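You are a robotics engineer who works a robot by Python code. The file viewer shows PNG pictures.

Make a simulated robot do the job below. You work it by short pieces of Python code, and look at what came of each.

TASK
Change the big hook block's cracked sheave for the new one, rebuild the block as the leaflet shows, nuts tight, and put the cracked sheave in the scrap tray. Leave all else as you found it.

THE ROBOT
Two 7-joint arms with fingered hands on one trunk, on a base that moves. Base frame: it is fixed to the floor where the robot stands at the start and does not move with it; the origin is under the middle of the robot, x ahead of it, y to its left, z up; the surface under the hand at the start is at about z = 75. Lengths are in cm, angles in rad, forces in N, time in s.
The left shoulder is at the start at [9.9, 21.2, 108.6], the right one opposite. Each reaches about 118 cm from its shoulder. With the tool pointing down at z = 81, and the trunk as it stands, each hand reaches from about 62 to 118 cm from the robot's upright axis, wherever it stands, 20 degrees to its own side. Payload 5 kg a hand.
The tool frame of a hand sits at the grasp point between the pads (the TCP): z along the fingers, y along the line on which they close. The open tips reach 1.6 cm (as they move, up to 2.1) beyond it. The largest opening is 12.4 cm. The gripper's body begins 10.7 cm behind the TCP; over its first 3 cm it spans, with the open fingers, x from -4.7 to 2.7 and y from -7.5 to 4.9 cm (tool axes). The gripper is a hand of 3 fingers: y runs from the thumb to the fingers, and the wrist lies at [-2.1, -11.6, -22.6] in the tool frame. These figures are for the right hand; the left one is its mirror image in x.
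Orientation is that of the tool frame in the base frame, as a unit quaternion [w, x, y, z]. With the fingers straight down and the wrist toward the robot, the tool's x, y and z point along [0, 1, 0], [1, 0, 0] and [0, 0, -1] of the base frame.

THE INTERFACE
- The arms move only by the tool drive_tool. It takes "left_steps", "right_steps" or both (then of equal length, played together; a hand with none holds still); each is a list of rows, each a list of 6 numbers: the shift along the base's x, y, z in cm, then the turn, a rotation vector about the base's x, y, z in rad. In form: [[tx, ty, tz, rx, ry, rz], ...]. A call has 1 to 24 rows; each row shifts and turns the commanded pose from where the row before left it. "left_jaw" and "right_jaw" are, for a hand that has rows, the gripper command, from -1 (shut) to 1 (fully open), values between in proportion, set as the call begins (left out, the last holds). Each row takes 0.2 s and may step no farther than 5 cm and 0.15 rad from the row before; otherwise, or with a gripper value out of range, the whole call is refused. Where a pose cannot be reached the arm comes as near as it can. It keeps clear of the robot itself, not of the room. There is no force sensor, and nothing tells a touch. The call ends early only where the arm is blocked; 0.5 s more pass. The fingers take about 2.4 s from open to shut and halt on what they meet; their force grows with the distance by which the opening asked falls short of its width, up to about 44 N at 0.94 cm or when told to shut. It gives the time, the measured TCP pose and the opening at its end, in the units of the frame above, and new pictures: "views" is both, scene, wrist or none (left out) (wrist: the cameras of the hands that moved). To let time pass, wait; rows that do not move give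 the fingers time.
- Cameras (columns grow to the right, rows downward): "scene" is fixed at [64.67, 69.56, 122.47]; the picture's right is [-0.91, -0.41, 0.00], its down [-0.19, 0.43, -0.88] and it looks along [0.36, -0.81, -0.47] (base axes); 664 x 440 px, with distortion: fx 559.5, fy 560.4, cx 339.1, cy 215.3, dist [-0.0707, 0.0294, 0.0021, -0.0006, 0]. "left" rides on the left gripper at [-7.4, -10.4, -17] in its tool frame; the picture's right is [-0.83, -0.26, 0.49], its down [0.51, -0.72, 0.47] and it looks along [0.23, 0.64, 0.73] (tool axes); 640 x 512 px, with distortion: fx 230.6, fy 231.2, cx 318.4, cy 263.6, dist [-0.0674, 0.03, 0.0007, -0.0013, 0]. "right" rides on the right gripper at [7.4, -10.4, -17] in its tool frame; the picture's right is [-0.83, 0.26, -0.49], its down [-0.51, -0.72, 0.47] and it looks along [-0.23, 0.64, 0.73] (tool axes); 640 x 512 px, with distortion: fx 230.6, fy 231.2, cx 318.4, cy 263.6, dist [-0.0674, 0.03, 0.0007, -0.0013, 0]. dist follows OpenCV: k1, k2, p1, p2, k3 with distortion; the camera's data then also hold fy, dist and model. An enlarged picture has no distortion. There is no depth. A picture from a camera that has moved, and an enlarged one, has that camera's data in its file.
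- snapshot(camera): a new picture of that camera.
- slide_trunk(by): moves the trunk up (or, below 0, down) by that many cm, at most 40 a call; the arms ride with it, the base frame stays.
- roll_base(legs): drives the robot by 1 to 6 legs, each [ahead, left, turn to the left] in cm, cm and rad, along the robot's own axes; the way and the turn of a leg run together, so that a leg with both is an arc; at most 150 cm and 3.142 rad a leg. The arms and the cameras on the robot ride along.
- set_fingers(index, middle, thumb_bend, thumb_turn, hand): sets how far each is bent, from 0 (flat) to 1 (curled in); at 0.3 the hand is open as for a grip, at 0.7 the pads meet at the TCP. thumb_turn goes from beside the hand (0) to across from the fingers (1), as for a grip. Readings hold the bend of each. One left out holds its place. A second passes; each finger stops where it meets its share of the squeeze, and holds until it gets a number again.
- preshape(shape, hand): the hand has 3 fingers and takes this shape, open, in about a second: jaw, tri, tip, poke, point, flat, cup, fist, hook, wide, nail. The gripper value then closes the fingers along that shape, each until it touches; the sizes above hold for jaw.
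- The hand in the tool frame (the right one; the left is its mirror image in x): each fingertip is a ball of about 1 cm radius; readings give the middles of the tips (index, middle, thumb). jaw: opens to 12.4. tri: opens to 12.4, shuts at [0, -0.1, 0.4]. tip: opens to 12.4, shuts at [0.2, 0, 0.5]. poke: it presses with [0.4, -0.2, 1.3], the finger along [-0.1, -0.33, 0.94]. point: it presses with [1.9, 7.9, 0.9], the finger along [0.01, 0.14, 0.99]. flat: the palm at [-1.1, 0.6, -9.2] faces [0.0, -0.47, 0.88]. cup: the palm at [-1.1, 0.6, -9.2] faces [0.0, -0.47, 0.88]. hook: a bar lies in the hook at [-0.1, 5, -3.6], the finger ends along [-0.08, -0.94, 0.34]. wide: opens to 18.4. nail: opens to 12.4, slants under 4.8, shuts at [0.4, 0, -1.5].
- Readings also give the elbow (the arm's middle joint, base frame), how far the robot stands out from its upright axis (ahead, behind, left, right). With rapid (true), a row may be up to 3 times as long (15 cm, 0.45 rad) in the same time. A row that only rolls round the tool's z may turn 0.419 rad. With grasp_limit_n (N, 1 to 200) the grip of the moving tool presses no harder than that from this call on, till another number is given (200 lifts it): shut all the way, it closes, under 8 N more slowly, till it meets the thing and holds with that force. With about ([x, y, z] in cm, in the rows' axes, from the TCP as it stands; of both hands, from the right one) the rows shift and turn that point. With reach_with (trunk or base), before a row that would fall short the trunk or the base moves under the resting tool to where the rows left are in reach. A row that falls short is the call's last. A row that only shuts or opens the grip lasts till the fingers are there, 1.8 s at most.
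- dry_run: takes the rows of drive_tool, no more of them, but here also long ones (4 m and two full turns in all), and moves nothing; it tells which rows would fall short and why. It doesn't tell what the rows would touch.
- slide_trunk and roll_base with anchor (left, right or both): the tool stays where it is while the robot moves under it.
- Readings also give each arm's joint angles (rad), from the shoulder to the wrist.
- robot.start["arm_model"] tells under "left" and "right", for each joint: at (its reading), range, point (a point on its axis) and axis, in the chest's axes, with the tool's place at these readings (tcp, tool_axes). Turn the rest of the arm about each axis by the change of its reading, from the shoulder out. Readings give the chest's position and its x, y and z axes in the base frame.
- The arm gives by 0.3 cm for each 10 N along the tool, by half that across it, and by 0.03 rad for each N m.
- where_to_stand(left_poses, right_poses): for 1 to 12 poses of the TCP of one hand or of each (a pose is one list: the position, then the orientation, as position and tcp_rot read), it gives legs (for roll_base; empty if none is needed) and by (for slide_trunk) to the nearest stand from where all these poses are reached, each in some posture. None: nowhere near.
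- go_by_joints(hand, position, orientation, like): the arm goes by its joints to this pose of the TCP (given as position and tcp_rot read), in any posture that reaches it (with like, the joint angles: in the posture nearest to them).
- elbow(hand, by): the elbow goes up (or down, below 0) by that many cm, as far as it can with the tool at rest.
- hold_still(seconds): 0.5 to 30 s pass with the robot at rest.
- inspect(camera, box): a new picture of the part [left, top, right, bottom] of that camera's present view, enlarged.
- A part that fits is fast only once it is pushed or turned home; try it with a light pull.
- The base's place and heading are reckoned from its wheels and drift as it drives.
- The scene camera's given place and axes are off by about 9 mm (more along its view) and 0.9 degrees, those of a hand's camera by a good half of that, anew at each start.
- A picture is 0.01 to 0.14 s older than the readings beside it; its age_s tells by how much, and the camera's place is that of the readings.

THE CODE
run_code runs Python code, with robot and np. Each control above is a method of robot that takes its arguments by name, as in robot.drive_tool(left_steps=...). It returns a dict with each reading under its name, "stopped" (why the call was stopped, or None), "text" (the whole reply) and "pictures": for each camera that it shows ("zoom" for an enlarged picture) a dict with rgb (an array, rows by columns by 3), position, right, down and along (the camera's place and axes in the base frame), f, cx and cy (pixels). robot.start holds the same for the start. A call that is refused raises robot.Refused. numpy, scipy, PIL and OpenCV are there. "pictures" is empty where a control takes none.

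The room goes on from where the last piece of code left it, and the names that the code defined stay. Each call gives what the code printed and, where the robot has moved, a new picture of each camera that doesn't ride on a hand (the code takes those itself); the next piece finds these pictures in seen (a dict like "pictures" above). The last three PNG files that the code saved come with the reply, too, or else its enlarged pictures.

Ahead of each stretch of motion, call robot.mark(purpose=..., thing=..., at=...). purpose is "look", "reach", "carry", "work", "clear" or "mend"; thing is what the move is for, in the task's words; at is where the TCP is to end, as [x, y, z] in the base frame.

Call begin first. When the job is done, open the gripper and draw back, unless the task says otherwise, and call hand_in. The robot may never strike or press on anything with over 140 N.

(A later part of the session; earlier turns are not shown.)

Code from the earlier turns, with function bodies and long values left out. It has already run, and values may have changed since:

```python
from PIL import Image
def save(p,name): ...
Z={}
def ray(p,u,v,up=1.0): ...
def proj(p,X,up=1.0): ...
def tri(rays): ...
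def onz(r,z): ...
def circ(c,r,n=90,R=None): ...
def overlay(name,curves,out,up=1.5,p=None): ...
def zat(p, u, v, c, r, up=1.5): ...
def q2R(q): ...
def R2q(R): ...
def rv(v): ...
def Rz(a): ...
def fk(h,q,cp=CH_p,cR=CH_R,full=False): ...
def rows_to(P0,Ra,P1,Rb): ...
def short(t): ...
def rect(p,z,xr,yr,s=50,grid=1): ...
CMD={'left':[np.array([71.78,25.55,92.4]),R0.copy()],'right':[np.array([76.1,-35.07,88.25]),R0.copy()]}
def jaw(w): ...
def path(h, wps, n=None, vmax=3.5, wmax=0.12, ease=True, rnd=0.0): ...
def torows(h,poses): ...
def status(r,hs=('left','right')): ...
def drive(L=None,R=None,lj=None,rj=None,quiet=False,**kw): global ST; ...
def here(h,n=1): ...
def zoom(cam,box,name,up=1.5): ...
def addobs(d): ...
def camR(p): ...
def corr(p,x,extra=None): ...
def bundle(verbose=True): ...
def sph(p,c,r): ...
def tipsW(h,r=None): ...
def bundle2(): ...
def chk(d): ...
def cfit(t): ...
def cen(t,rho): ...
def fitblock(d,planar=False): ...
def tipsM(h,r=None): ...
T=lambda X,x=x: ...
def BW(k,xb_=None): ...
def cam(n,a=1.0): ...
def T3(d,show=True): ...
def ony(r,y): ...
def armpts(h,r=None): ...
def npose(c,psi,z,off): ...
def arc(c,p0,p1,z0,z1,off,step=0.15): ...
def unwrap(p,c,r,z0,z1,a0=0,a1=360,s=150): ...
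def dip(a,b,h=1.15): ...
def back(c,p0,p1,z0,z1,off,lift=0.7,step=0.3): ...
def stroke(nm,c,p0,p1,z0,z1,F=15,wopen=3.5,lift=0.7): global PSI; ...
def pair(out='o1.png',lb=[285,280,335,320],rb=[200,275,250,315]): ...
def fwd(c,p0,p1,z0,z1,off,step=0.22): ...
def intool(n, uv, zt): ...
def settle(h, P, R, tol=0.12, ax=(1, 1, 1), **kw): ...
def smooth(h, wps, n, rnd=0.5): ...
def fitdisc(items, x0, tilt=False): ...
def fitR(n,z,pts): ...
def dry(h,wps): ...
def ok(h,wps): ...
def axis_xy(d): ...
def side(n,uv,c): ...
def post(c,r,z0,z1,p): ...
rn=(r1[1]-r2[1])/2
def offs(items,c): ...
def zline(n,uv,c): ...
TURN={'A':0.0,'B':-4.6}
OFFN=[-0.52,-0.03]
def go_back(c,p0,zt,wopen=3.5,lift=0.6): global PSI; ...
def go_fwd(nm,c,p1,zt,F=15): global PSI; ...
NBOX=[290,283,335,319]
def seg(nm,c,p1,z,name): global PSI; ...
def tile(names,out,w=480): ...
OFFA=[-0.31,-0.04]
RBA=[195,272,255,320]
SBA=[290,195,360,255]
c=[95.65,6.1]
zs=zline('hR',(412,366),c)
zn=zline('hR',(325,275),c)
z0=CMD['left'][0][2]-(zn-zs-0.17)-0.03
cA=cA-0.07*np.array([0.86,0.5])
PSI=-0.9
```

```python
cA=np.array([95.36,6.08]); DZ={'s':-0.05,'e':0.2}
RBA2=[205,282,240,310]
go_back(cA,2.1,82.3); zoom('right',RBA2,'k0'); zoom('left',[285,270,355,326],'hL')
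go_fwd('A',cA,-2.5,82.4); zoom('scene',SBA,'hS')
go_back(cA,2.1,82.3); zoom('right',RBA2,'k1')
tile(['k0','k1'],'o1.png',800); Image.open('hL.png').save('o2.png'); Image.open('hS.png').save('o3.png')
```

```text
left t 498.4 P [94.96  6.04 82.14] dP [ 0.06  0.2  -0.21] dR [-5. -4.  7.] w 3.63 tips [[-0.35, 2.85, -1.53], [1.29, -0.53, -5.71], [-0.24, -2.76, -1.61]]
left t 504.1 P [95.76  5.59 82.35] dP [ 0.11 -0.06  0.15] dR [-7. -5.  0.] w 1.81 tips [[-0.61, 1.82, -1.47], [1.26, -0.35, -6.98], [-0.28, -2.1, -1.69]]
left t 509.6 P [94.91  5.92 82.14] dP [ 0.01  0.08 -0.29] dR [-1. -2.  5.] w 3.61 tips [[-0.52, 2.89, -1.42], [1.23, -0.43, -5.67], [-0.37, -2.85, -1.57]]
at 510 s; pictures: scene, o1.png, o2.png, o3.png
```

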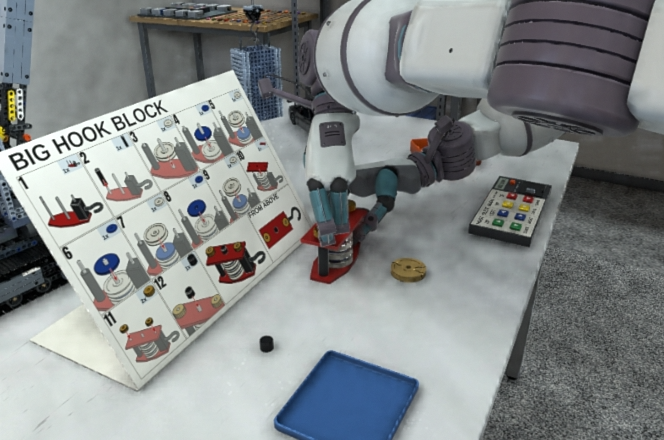

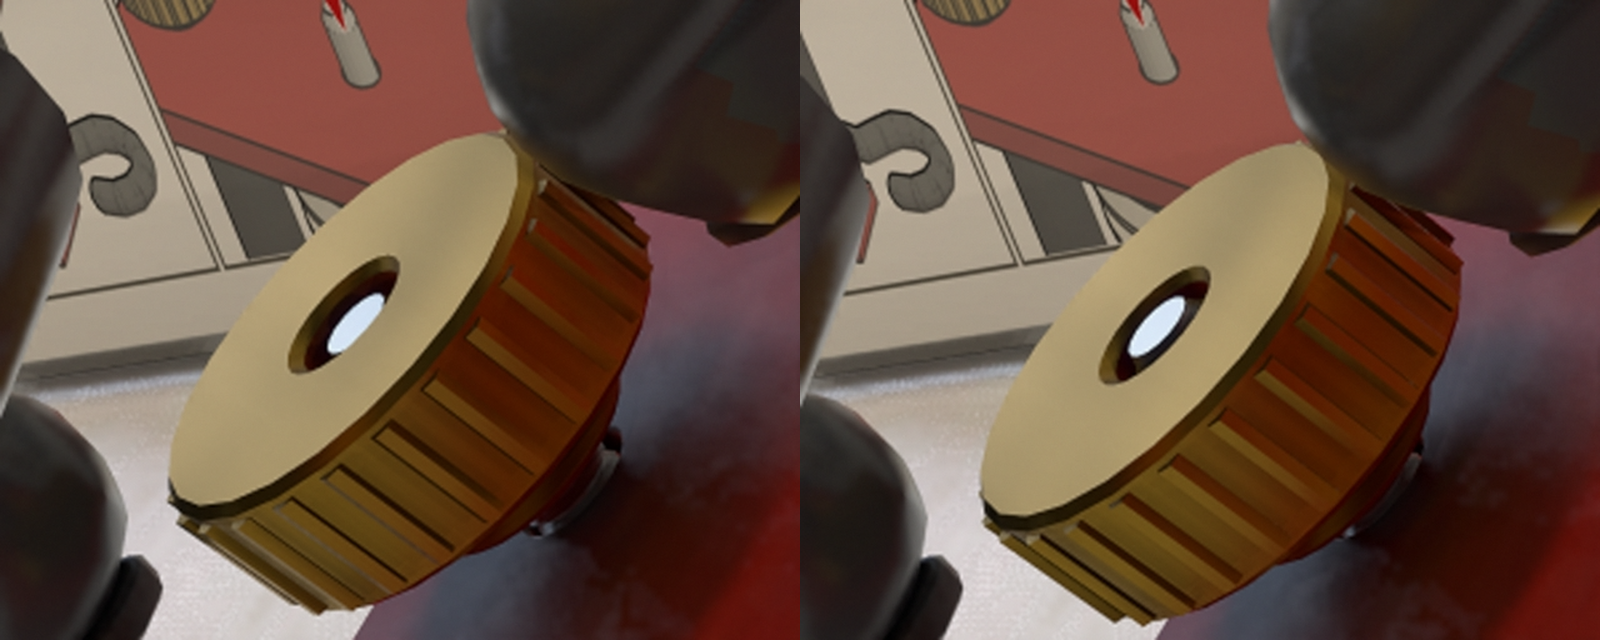

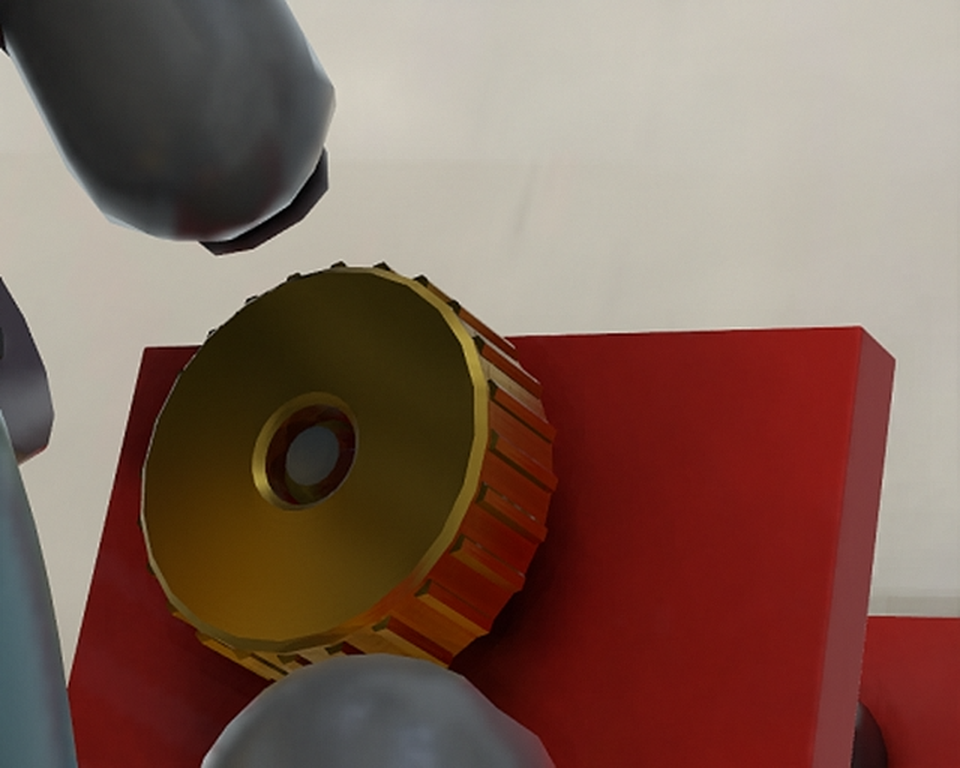

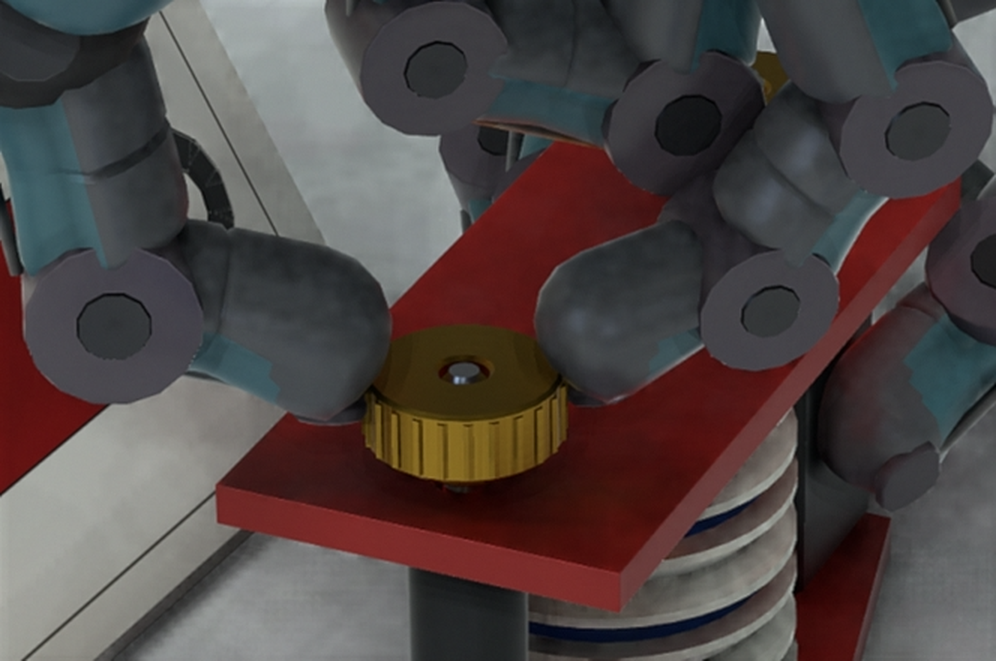

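```python
for k in range(3):
    go_fwd('A',cA,-2.5,82.38)
    if k<2: go_back(cA,2.1,82.25)
    else:
        # last return: stay high past the axle, then sink for a low grip
        ps=back(cA,PSI,0.2,CMD['left'][0][2],82.7,OFFN,0.45)[:-1]
        ps+= [npose(cA,p,z,OFFN) for p,z in ((0.25,82.6),(0.55,82.3),(0.8,82.0),(0.97,81.85),(1.05,81.8))]
        drive(here('left')+ps,lj=3.5,rapid=True); PSI=1.05
    zoom('right',RBA2,'k%d'%k)
tile(['k0','k1'],'o1.png',800); zoom('left',NBOX,'t0'); zoom('scene',SBA,'hS'); print(TURN)
```

```text
left t 515.7 P [95.83  5.64 82.4 ] dP [ 0.18 -0.01  0.2 ] dR [ -5. -11.   0.] w 1.79 tips [[-0.61, 1.61, -1.47], [1.23, -0.41, -7.11], [-0.34, -2.16, -1.71]]
left t 520.8 P [94.97  5.93 82.36] dP [ 0.07  0.09 -0.1 ] dR [-3. -3.  5.] w 3.51 tips [[-0.43, 2.82, -1.5], [1.16, -0.41, -5.69], [-0.33, -2.83, -1.74]]
left t 526.8 P [95.68  5.63 82.41] dP [ 0.03 -0.02  0.22] dR [-4. -9.  0.] w 1.67 tips [[-0.43, 1.69, -1.37], [1.27, -0.26, -7.13], [-0.33, -2.11, -1.63]]
left t 532.0 P [95.1   5.94 82.21] dP [ 0.2  0.1 -0.2] dR [-6. -2.  1.] w 3.62 tips [[-0.38, 2.8, -1.55], [1.3, -0.43, -5.68], [-0.3, -2.95, -1.68]]
left t 538.2 P [95.75  5.43 82.38] dP [ 0.1  -0.22  0.2 ] dR [-10.  -6.  -3.] w 1.73 tips [[-0.45, 1.78, -1.46], [1.27, -0.16, -7.08], [-0.29, -1.97, -1.61]]
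left t 542.8 P [95.04  6.43 81.77] dP [ 0.12  0.07 -0.03] dR [-6.  2. -1.] w 3.64 tips [[-0.4, 2.85, -1.45], [1.31, -0.44, -5.75], [-0.29, -2.91, -1.65]]
{'A': -21.4, 'B': -27.171}
at 543 s; pictures: scene, o1.png, t0.png, hS.png
```

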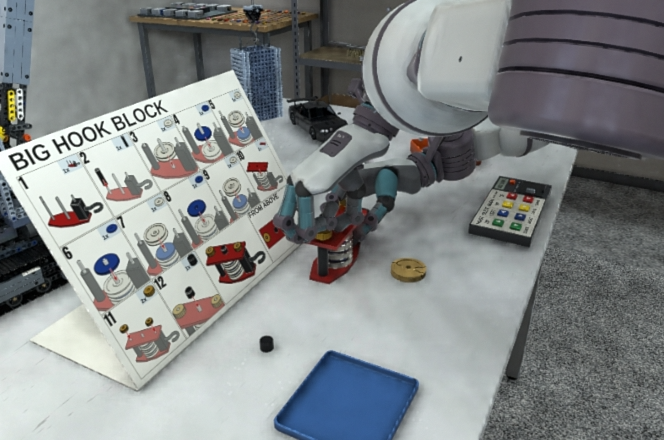

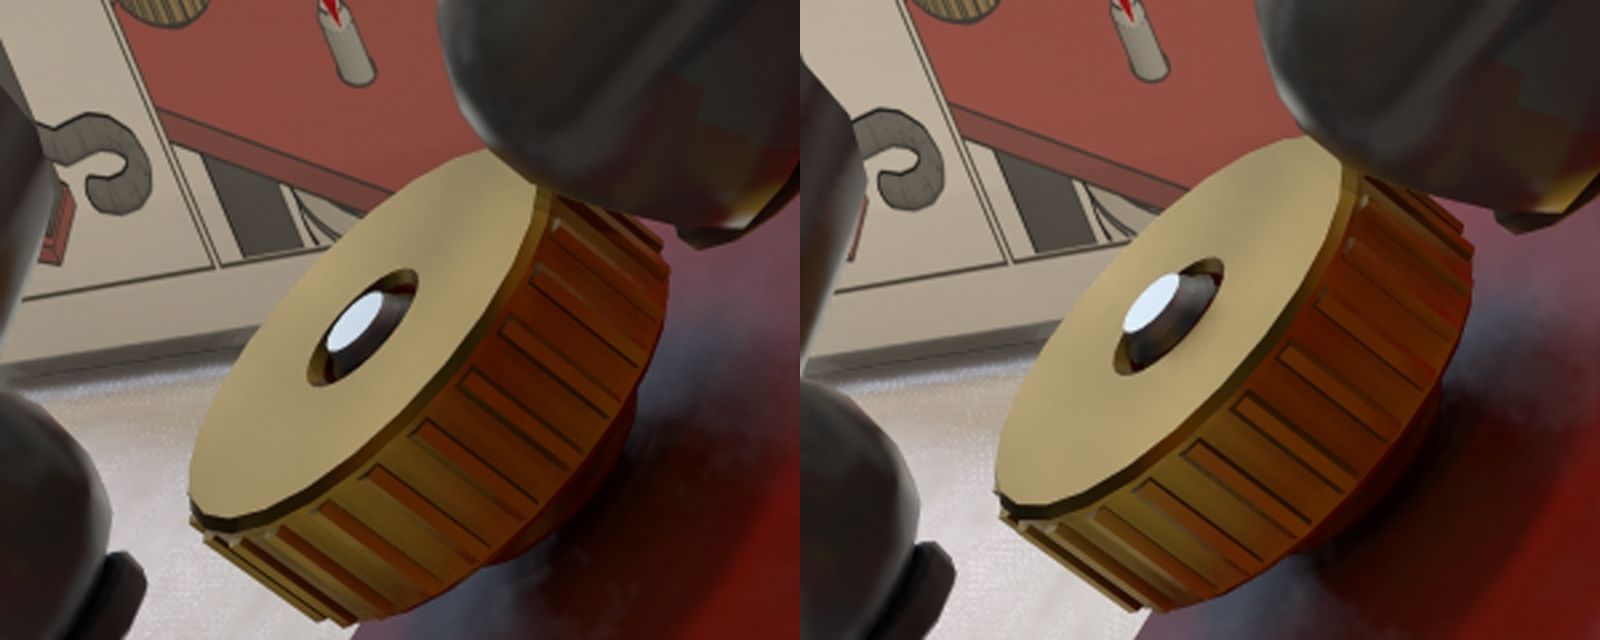

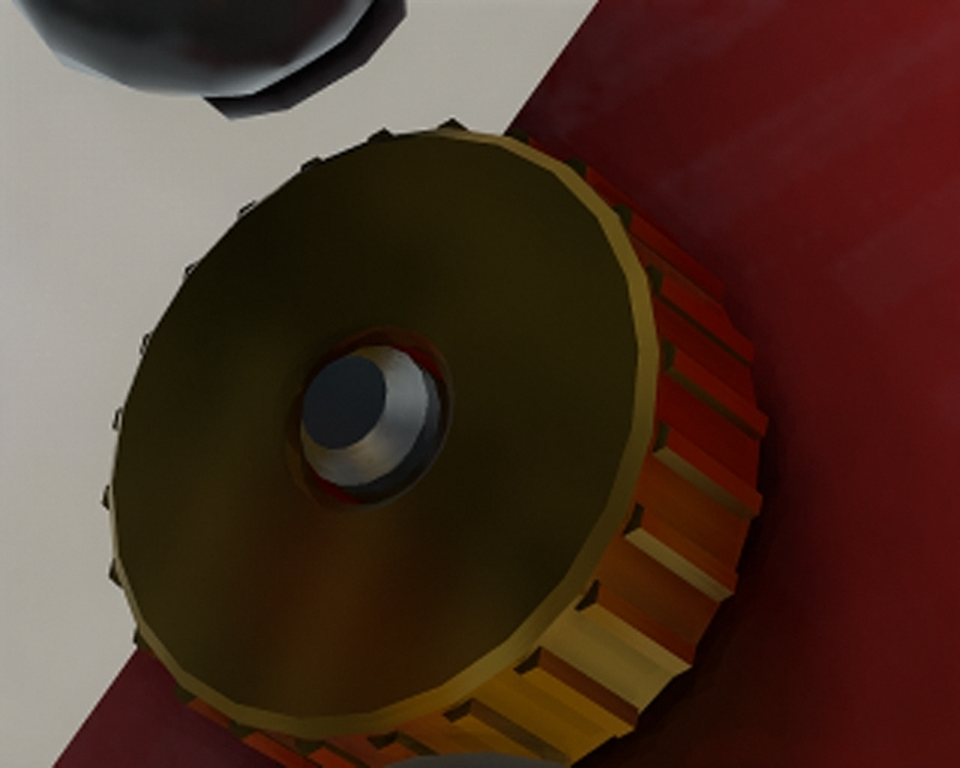

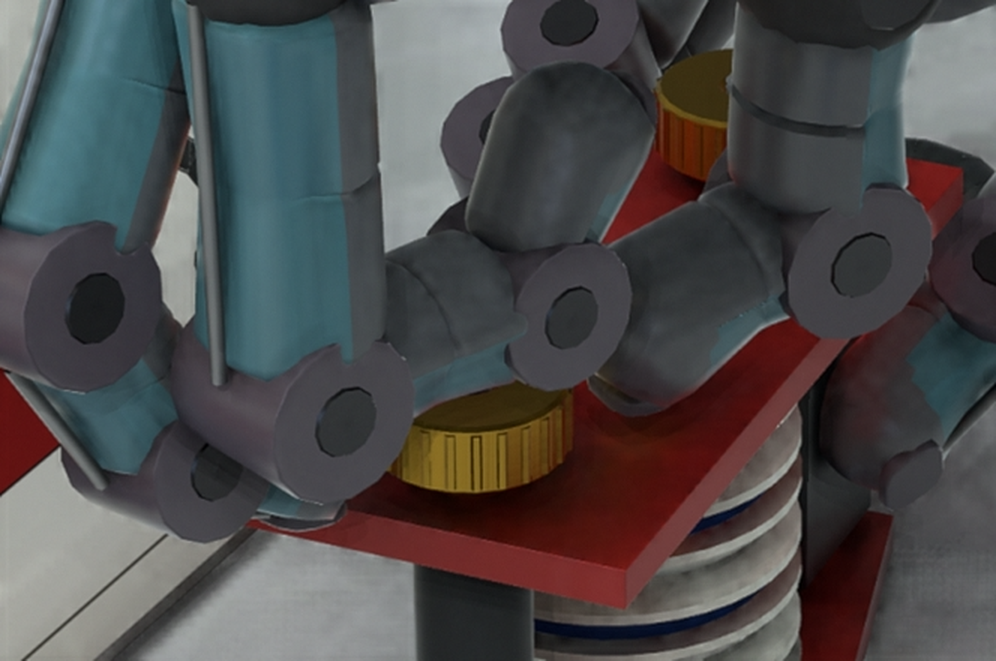

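```python
drive(here('left'),lj=0,grasp_limit_n=35); zoom('left',NBOX,'t0')
drive(fwd(cA,PSI,-0.9,81.8,81.7,OFFN),rapid=True); TURN['A']+=-0.9-PSI; PSI=-0.9; zoom('left',NBOX,'t1')
drive(here('left')+back(cA,PSI,1.05,81.7,81.7,OFFN,0.25),lj=3.3,rapid=True); PSI=1.05
drive(here('left'),lj=0,grasp_limit_n=35); zoom('left',NBOX,'t2'); zoom('scene',SBA,'v0')
seg('A',cA,PSI-1.178,81.7,'t3'); zoom('scene',SBA,'v1')
tile(['t0','t1'],'o1.png',800); tile(['t2','t3'],'o2.png',800); tile(['v0','v1'],'o3.png',900)
```

```text
left t 544.3 P [95.06  6.28 81.94] dP [ 0.14 -0.08  0.14] dR [-4. -1. -3.] w 1.62 tips [[-0.97, 1.83, -1.32], [1.27, -0.46, -6.44], [-0.11, -2.06, -1.69]]
left t 546.8 P [95.84  6.42 81.75] dP [0.05 0.04 0.05] dR [-1.  2. -0.] w 1.62 tips [[-0.66, 1.78, -1.34], [1.36, -0.3, -7.14], [-0.4, -2.13, -1.66]]
left t 549.9 P [95.07  6.39 81.71] dP [0.15 0.03 0.01] dR [-5. -3. -3.] w 3.35 tips [[-0.36, 2.63, -1.52], [1.34, -0.42, -5.79], [-0.29, -2.75, -1.7]]
left t 551.4 P [95.06  6.41 81.73] dP [0.14 0.05 0.03] dR [-1.  4. -1.] w 1.84 tips [[-0.78, 1.76, -1.44], [1.38, -0.46, -6.5], [-0.21, -2.09, -1.69]]
left t 553.4 P [95.7   6.67 81.67] dP [ 0.24  0.08 -0.03] dR [10.  1. -1.] w 1.77 tips [[-0.44, 1.8, -1.42], [1.23, -0.32, -7.05], [-0.4, -2.2, -1.72]]
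   right [95.79, -3.8, 78.3] 2.15 [-6.  6. -2.]
at 553 s; pictures: scene, o1.png, o2.png, o3.png
```

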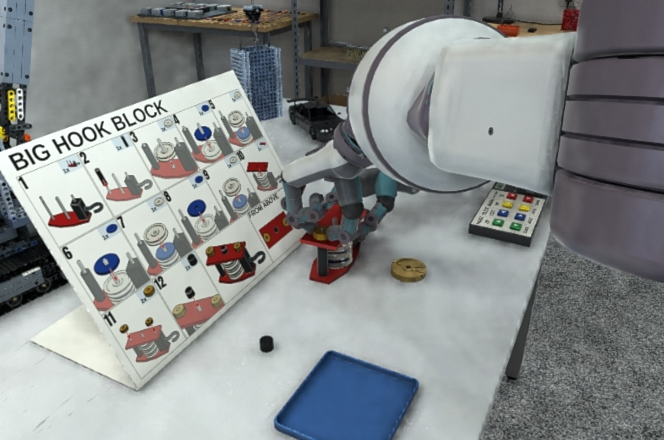

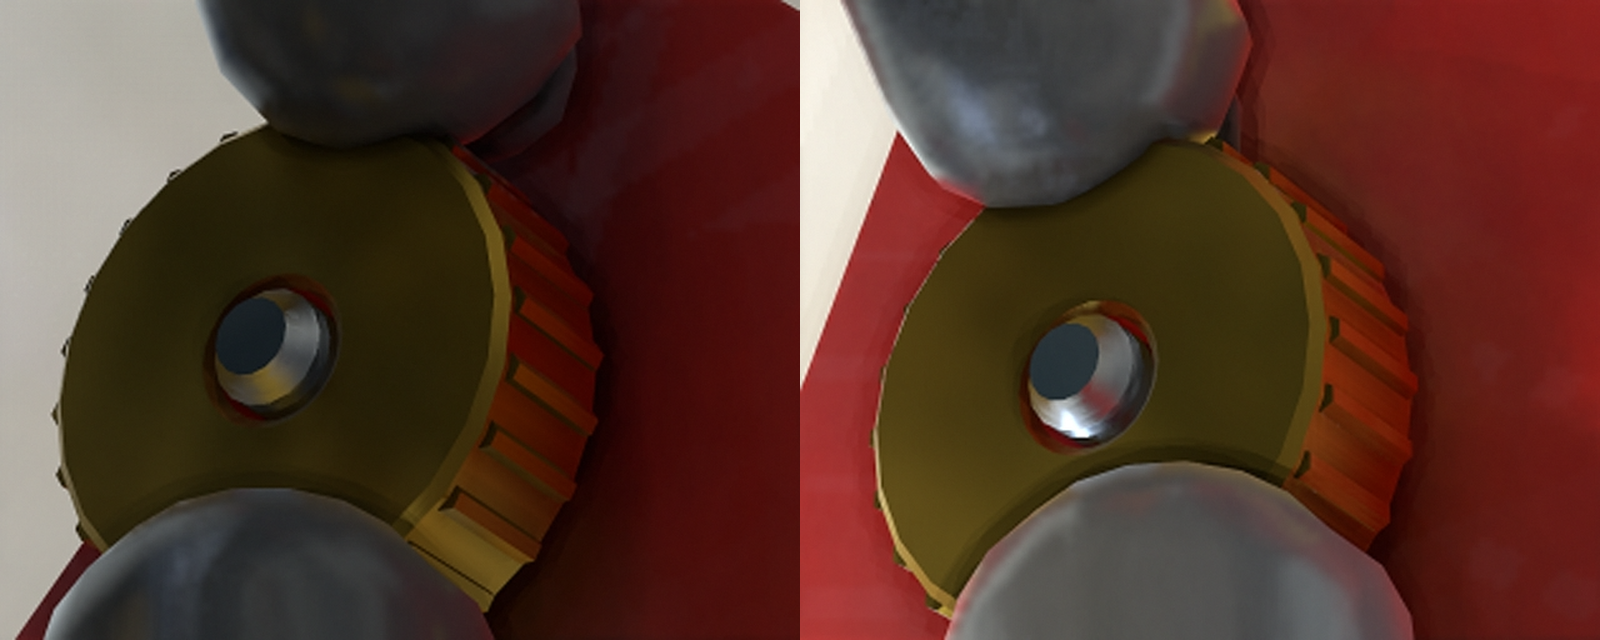

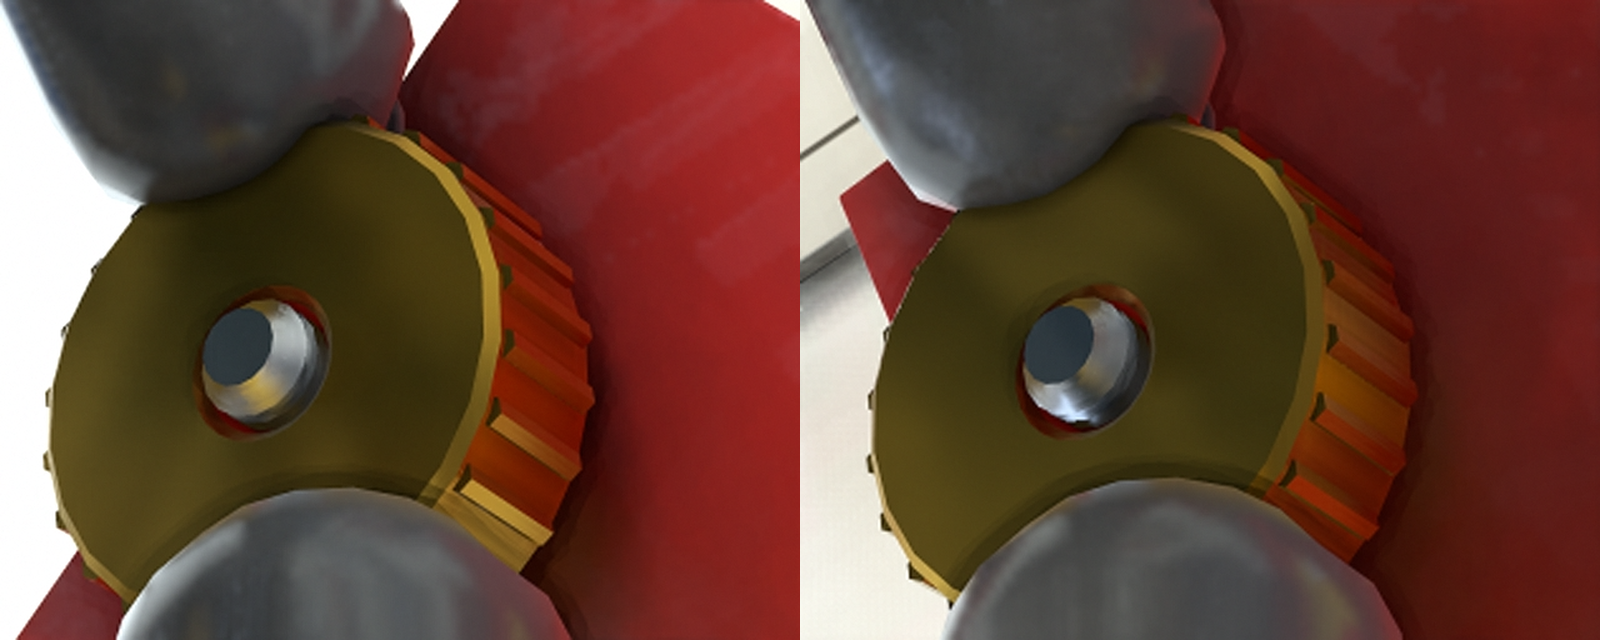

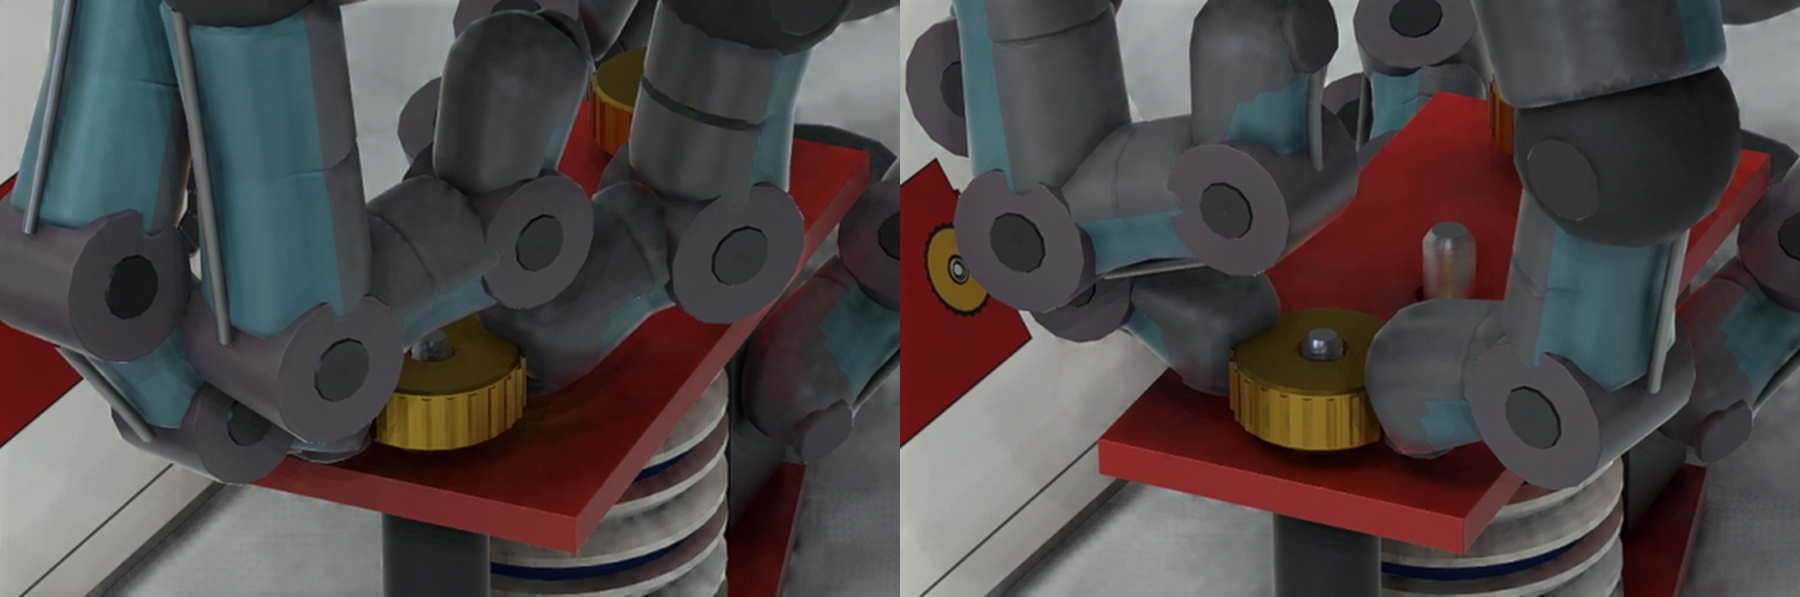

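```python
zoom('right',RBA2,'k0')
seg('A',cA,PSI-0.654,81.7,'t4'); zoom('scene',SBA,'v2'); zoom('right',RBA2,'k1')
tile(['t3','t4'],'o1.png',800); tile(['k0','k1'],'o2.png',800); tile(['v1','v2'],'o3.png',900)
```

```text
left t 554.9 P [95.82  6.5  81.62] dP [ 0.07  0.07 -0.08] dR [ 3. -3.  3.] w 1.76 tips [[-0.44, 1.8, -1.42], [1.23, -0.32, -7.05], [-0.4, -2.2, -1.72]]
   right [95.72, -3.66, 78.3] 2.15 [-4.  5. -4.]
at 555 s; pictures: scene, o1.png, o2.png, o3.png
```

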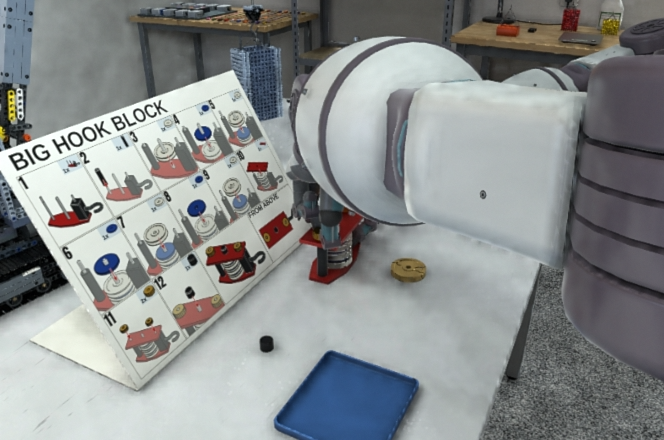

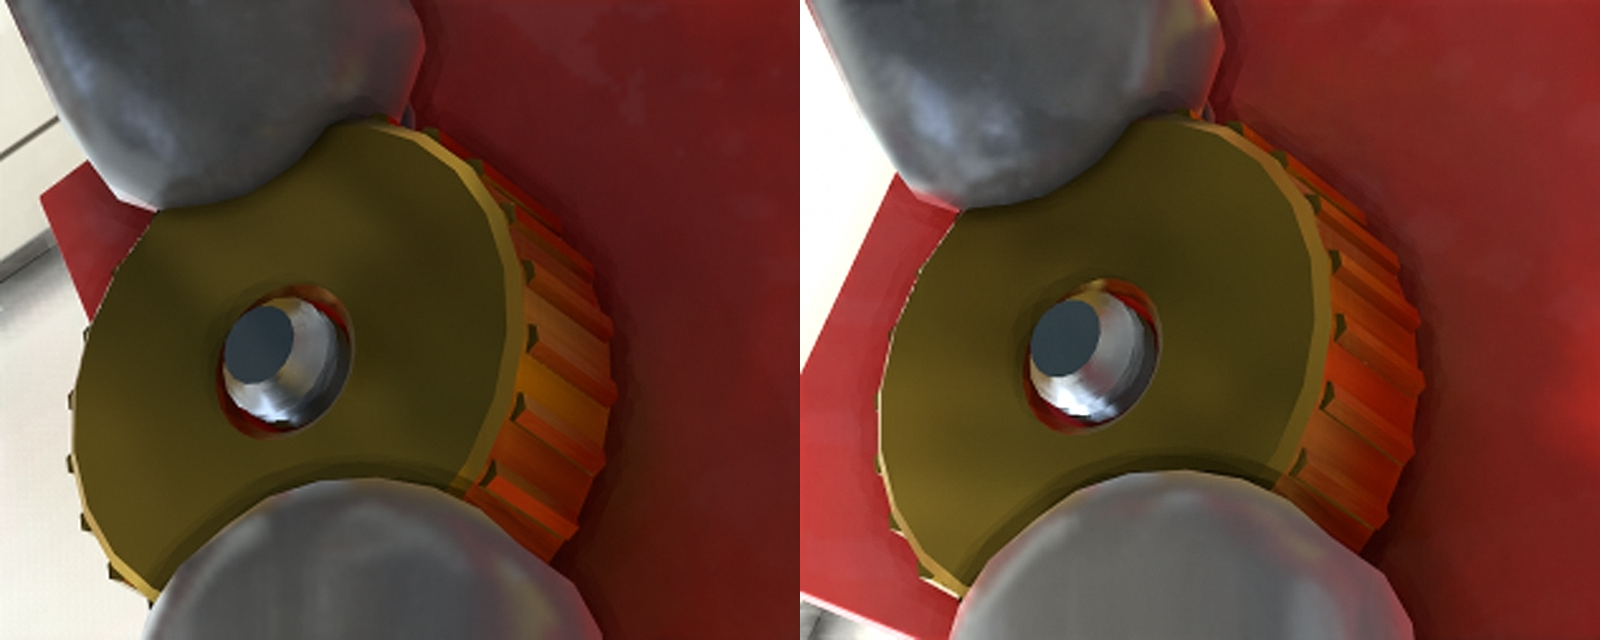

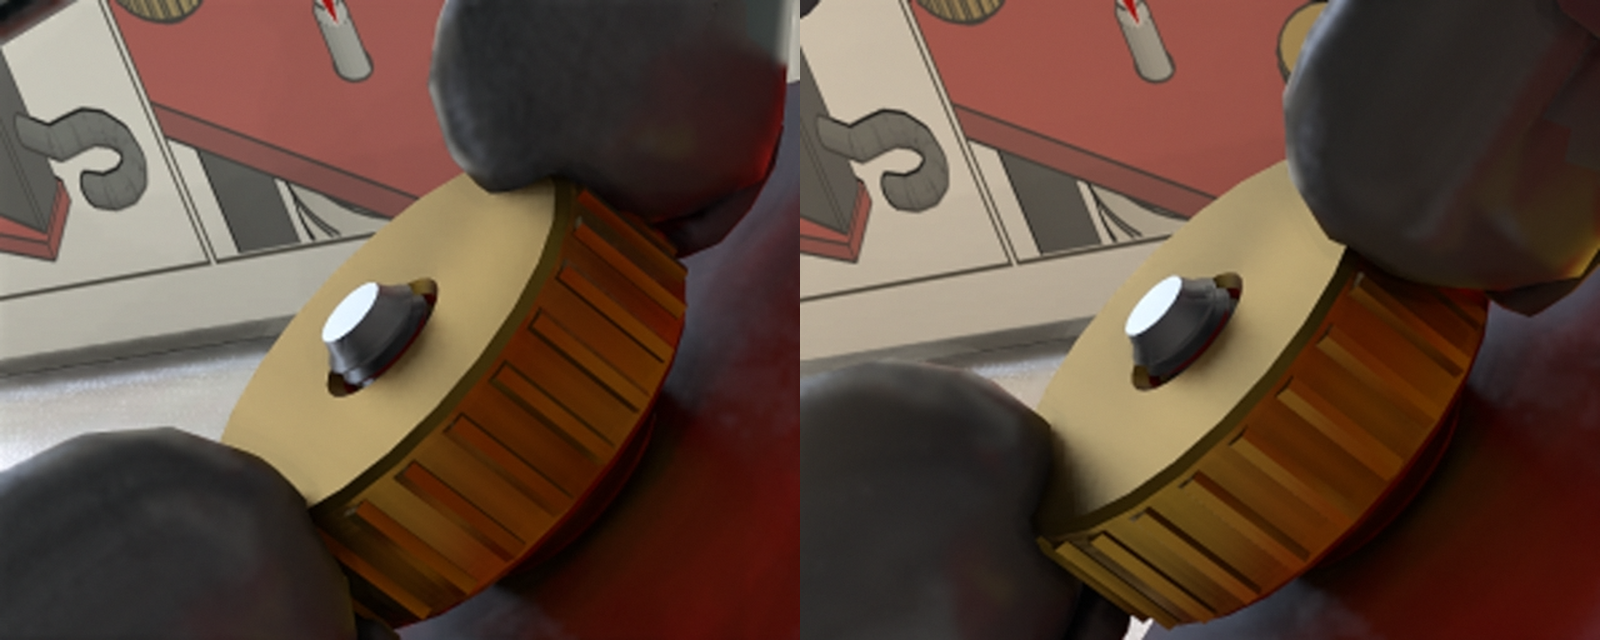

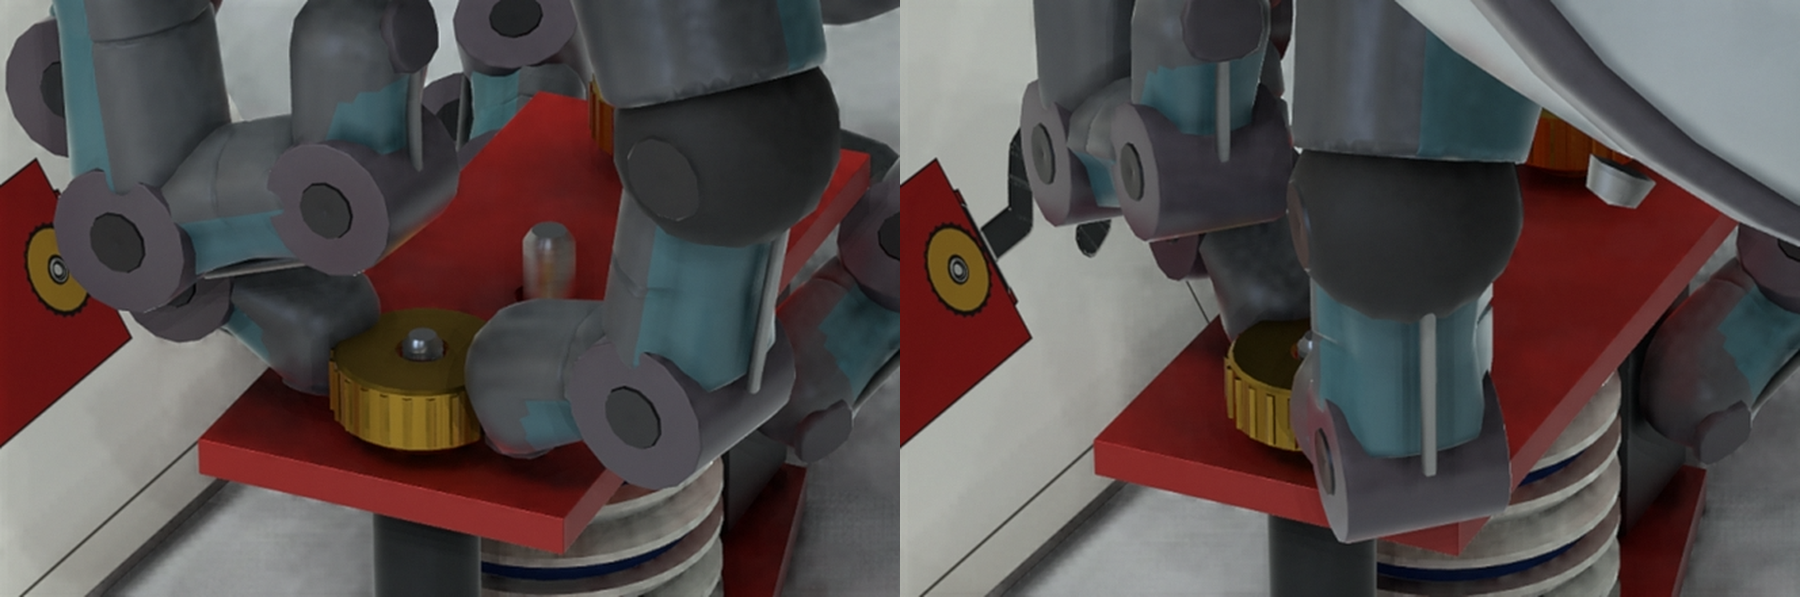

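```python
drive(here('left')+back(cA,PSI,0.55,81.7,81.65,OFFN,0.2),lj=3.3,rapid=True); PSI=0.55
cA2=cA+np.array([0.05,-0.06])
drive([npose(cA2,PSI,81.62,OFFN)]*6,lj=0,grasp_limit_n=35); zoom('left',NBOX,'t0'); GA=[309,222,337,241]; zoom('scene',GA,'u0')
for k in (1,2):
    seg('A',cA2,PSI-0.2,81.62,'t%d'%k); zoom('scene',GA,'u%d'%k)
tile(['t0','t1','t2'],'o1.png',640)
Image.fromarray(np.vstack([Z['u%d'%k]['rgb'] for k in range(3)])).save('o2.png')
```

```text
left t 557.6 P [95.33  6.6  81.44] dP [ 0.22  0.06 -0.21] dR [-11.   1.   3.] w 3.39 tips [[-0.33, 2.74, -1.5], [1.3, -0.39, -5.68], [-0.33, -2.72, -1.73]]
left t 559.8 P [95.36  6.67 81.53] dP [ 0.2   0.19 -0.09] dR [-10.   3.   3.] w 1.85 tips [[-0.74, 1.77, -1.5], [1.28, -0.19, -7.08], [-0.34, -2.15, -1.7]]
left t 560.6 P [95.44  6.58 81.44] dP [ 0.18  0.06 -0.18] dR [ 2. 10.  3.] w 1.85 tips [[-0.74, 1.77, -1.5], [1.37, -0.19, -7.11], [-0.34, -2.15, -1.7]]
   right [95.83, -3.9, 78.2] 2.16 [-4.  5. -4.]
left t 561.5 P [95.63  6.65 81.42] dP [ 0.27  0.11 -0.2 ] dR [-4.  1.  3.] w 1.85 tips [[-0.74, 1.77, -1.5], [1.37, -0.19, -7.11], [-0.45, -2.13, -1.73]]
   right [95.88, -3.83, 78.35] 2.17 [-3.  3. -2.]
at 561 s; pictures: scene, u2.png, o1.png, o2.png
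```

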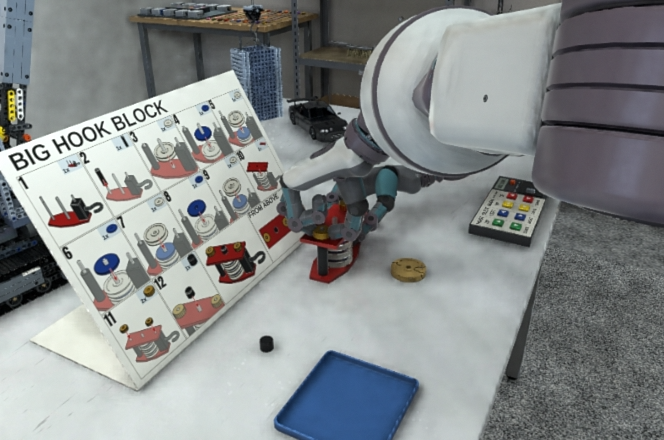

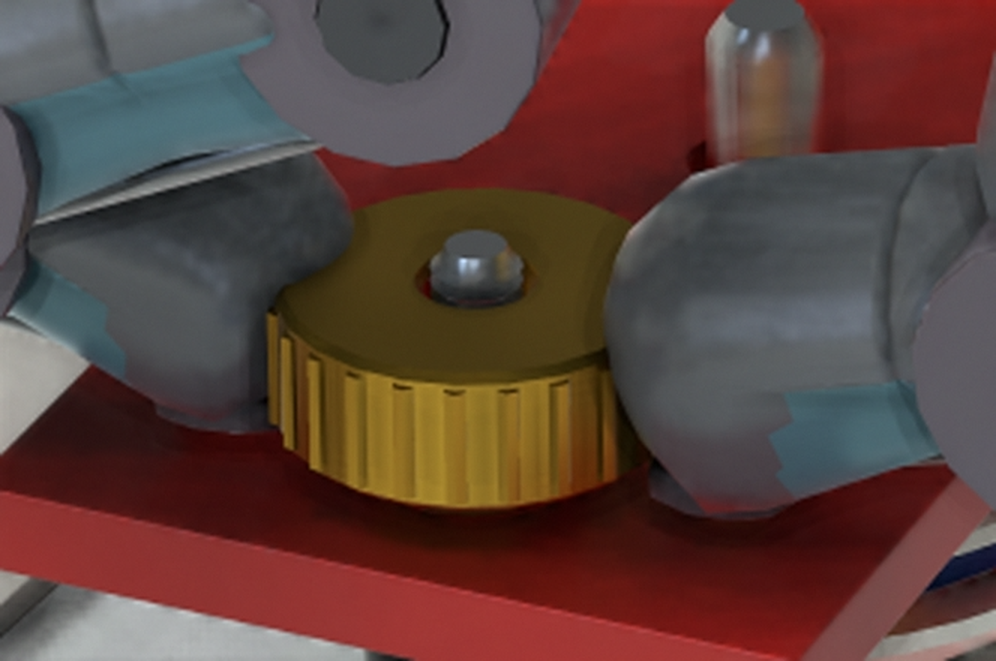

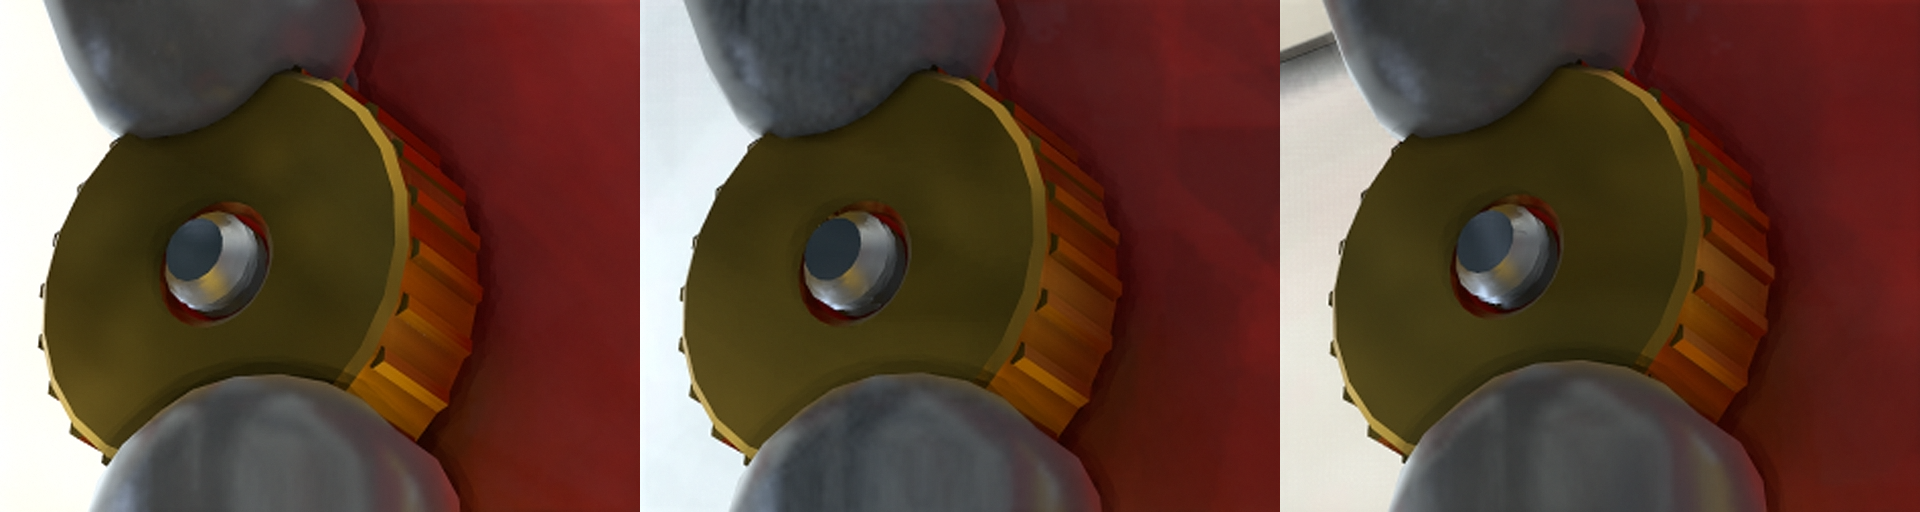

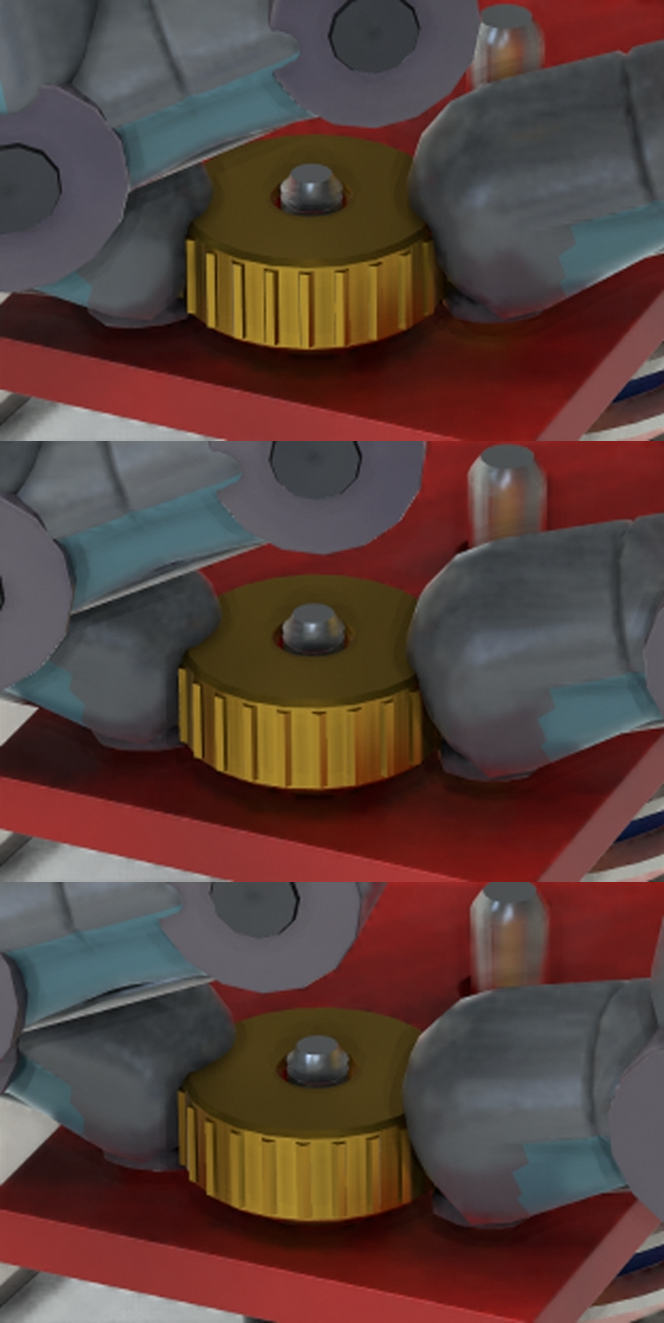

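```python
for k in (3,4):
    seg('A',cA2,PSI-0.2,81.62,'t%d'%k); zoom('scene',GA,'u%d'%k)
tile(['t2','t3','t4'],'o1.png',640)
Image.fromarray(np.vstack([Z['u%d'%k]['rgb'] for k in (2,3,4)])).save('o2.png')
zoom('right',RBA2,'k0')
```

```text
left t 562.8 P [95.71  6.69 81.47] dP [ 0.24  0.15 -0.15] dR [4. 1. 2.] w 1.85 tips [[-0.74, 1.77, -1.5], [1.37, -0.19, -7.11], [-0.45, -2.13, -1.73]]
   right [95.86, -3.82, 78.34] 2.17 [-4.  4. -2.]
left t 563.7 P [95.76  6.57 81.46] dP [ 0.19  0.05 -0.16] dR [-2. -1.  2.] w 1.84 tips [[-0.74, 1.77, -1.5], [1.37, -0.19, -7.11], [-0.45, -2.13, -1.73]]
   right [95.85, -3.85, 78.35] 2.2 [-3.  1.  0.]
at 564 s; pictures: scene, o1.png, o2.png, k0.png
```

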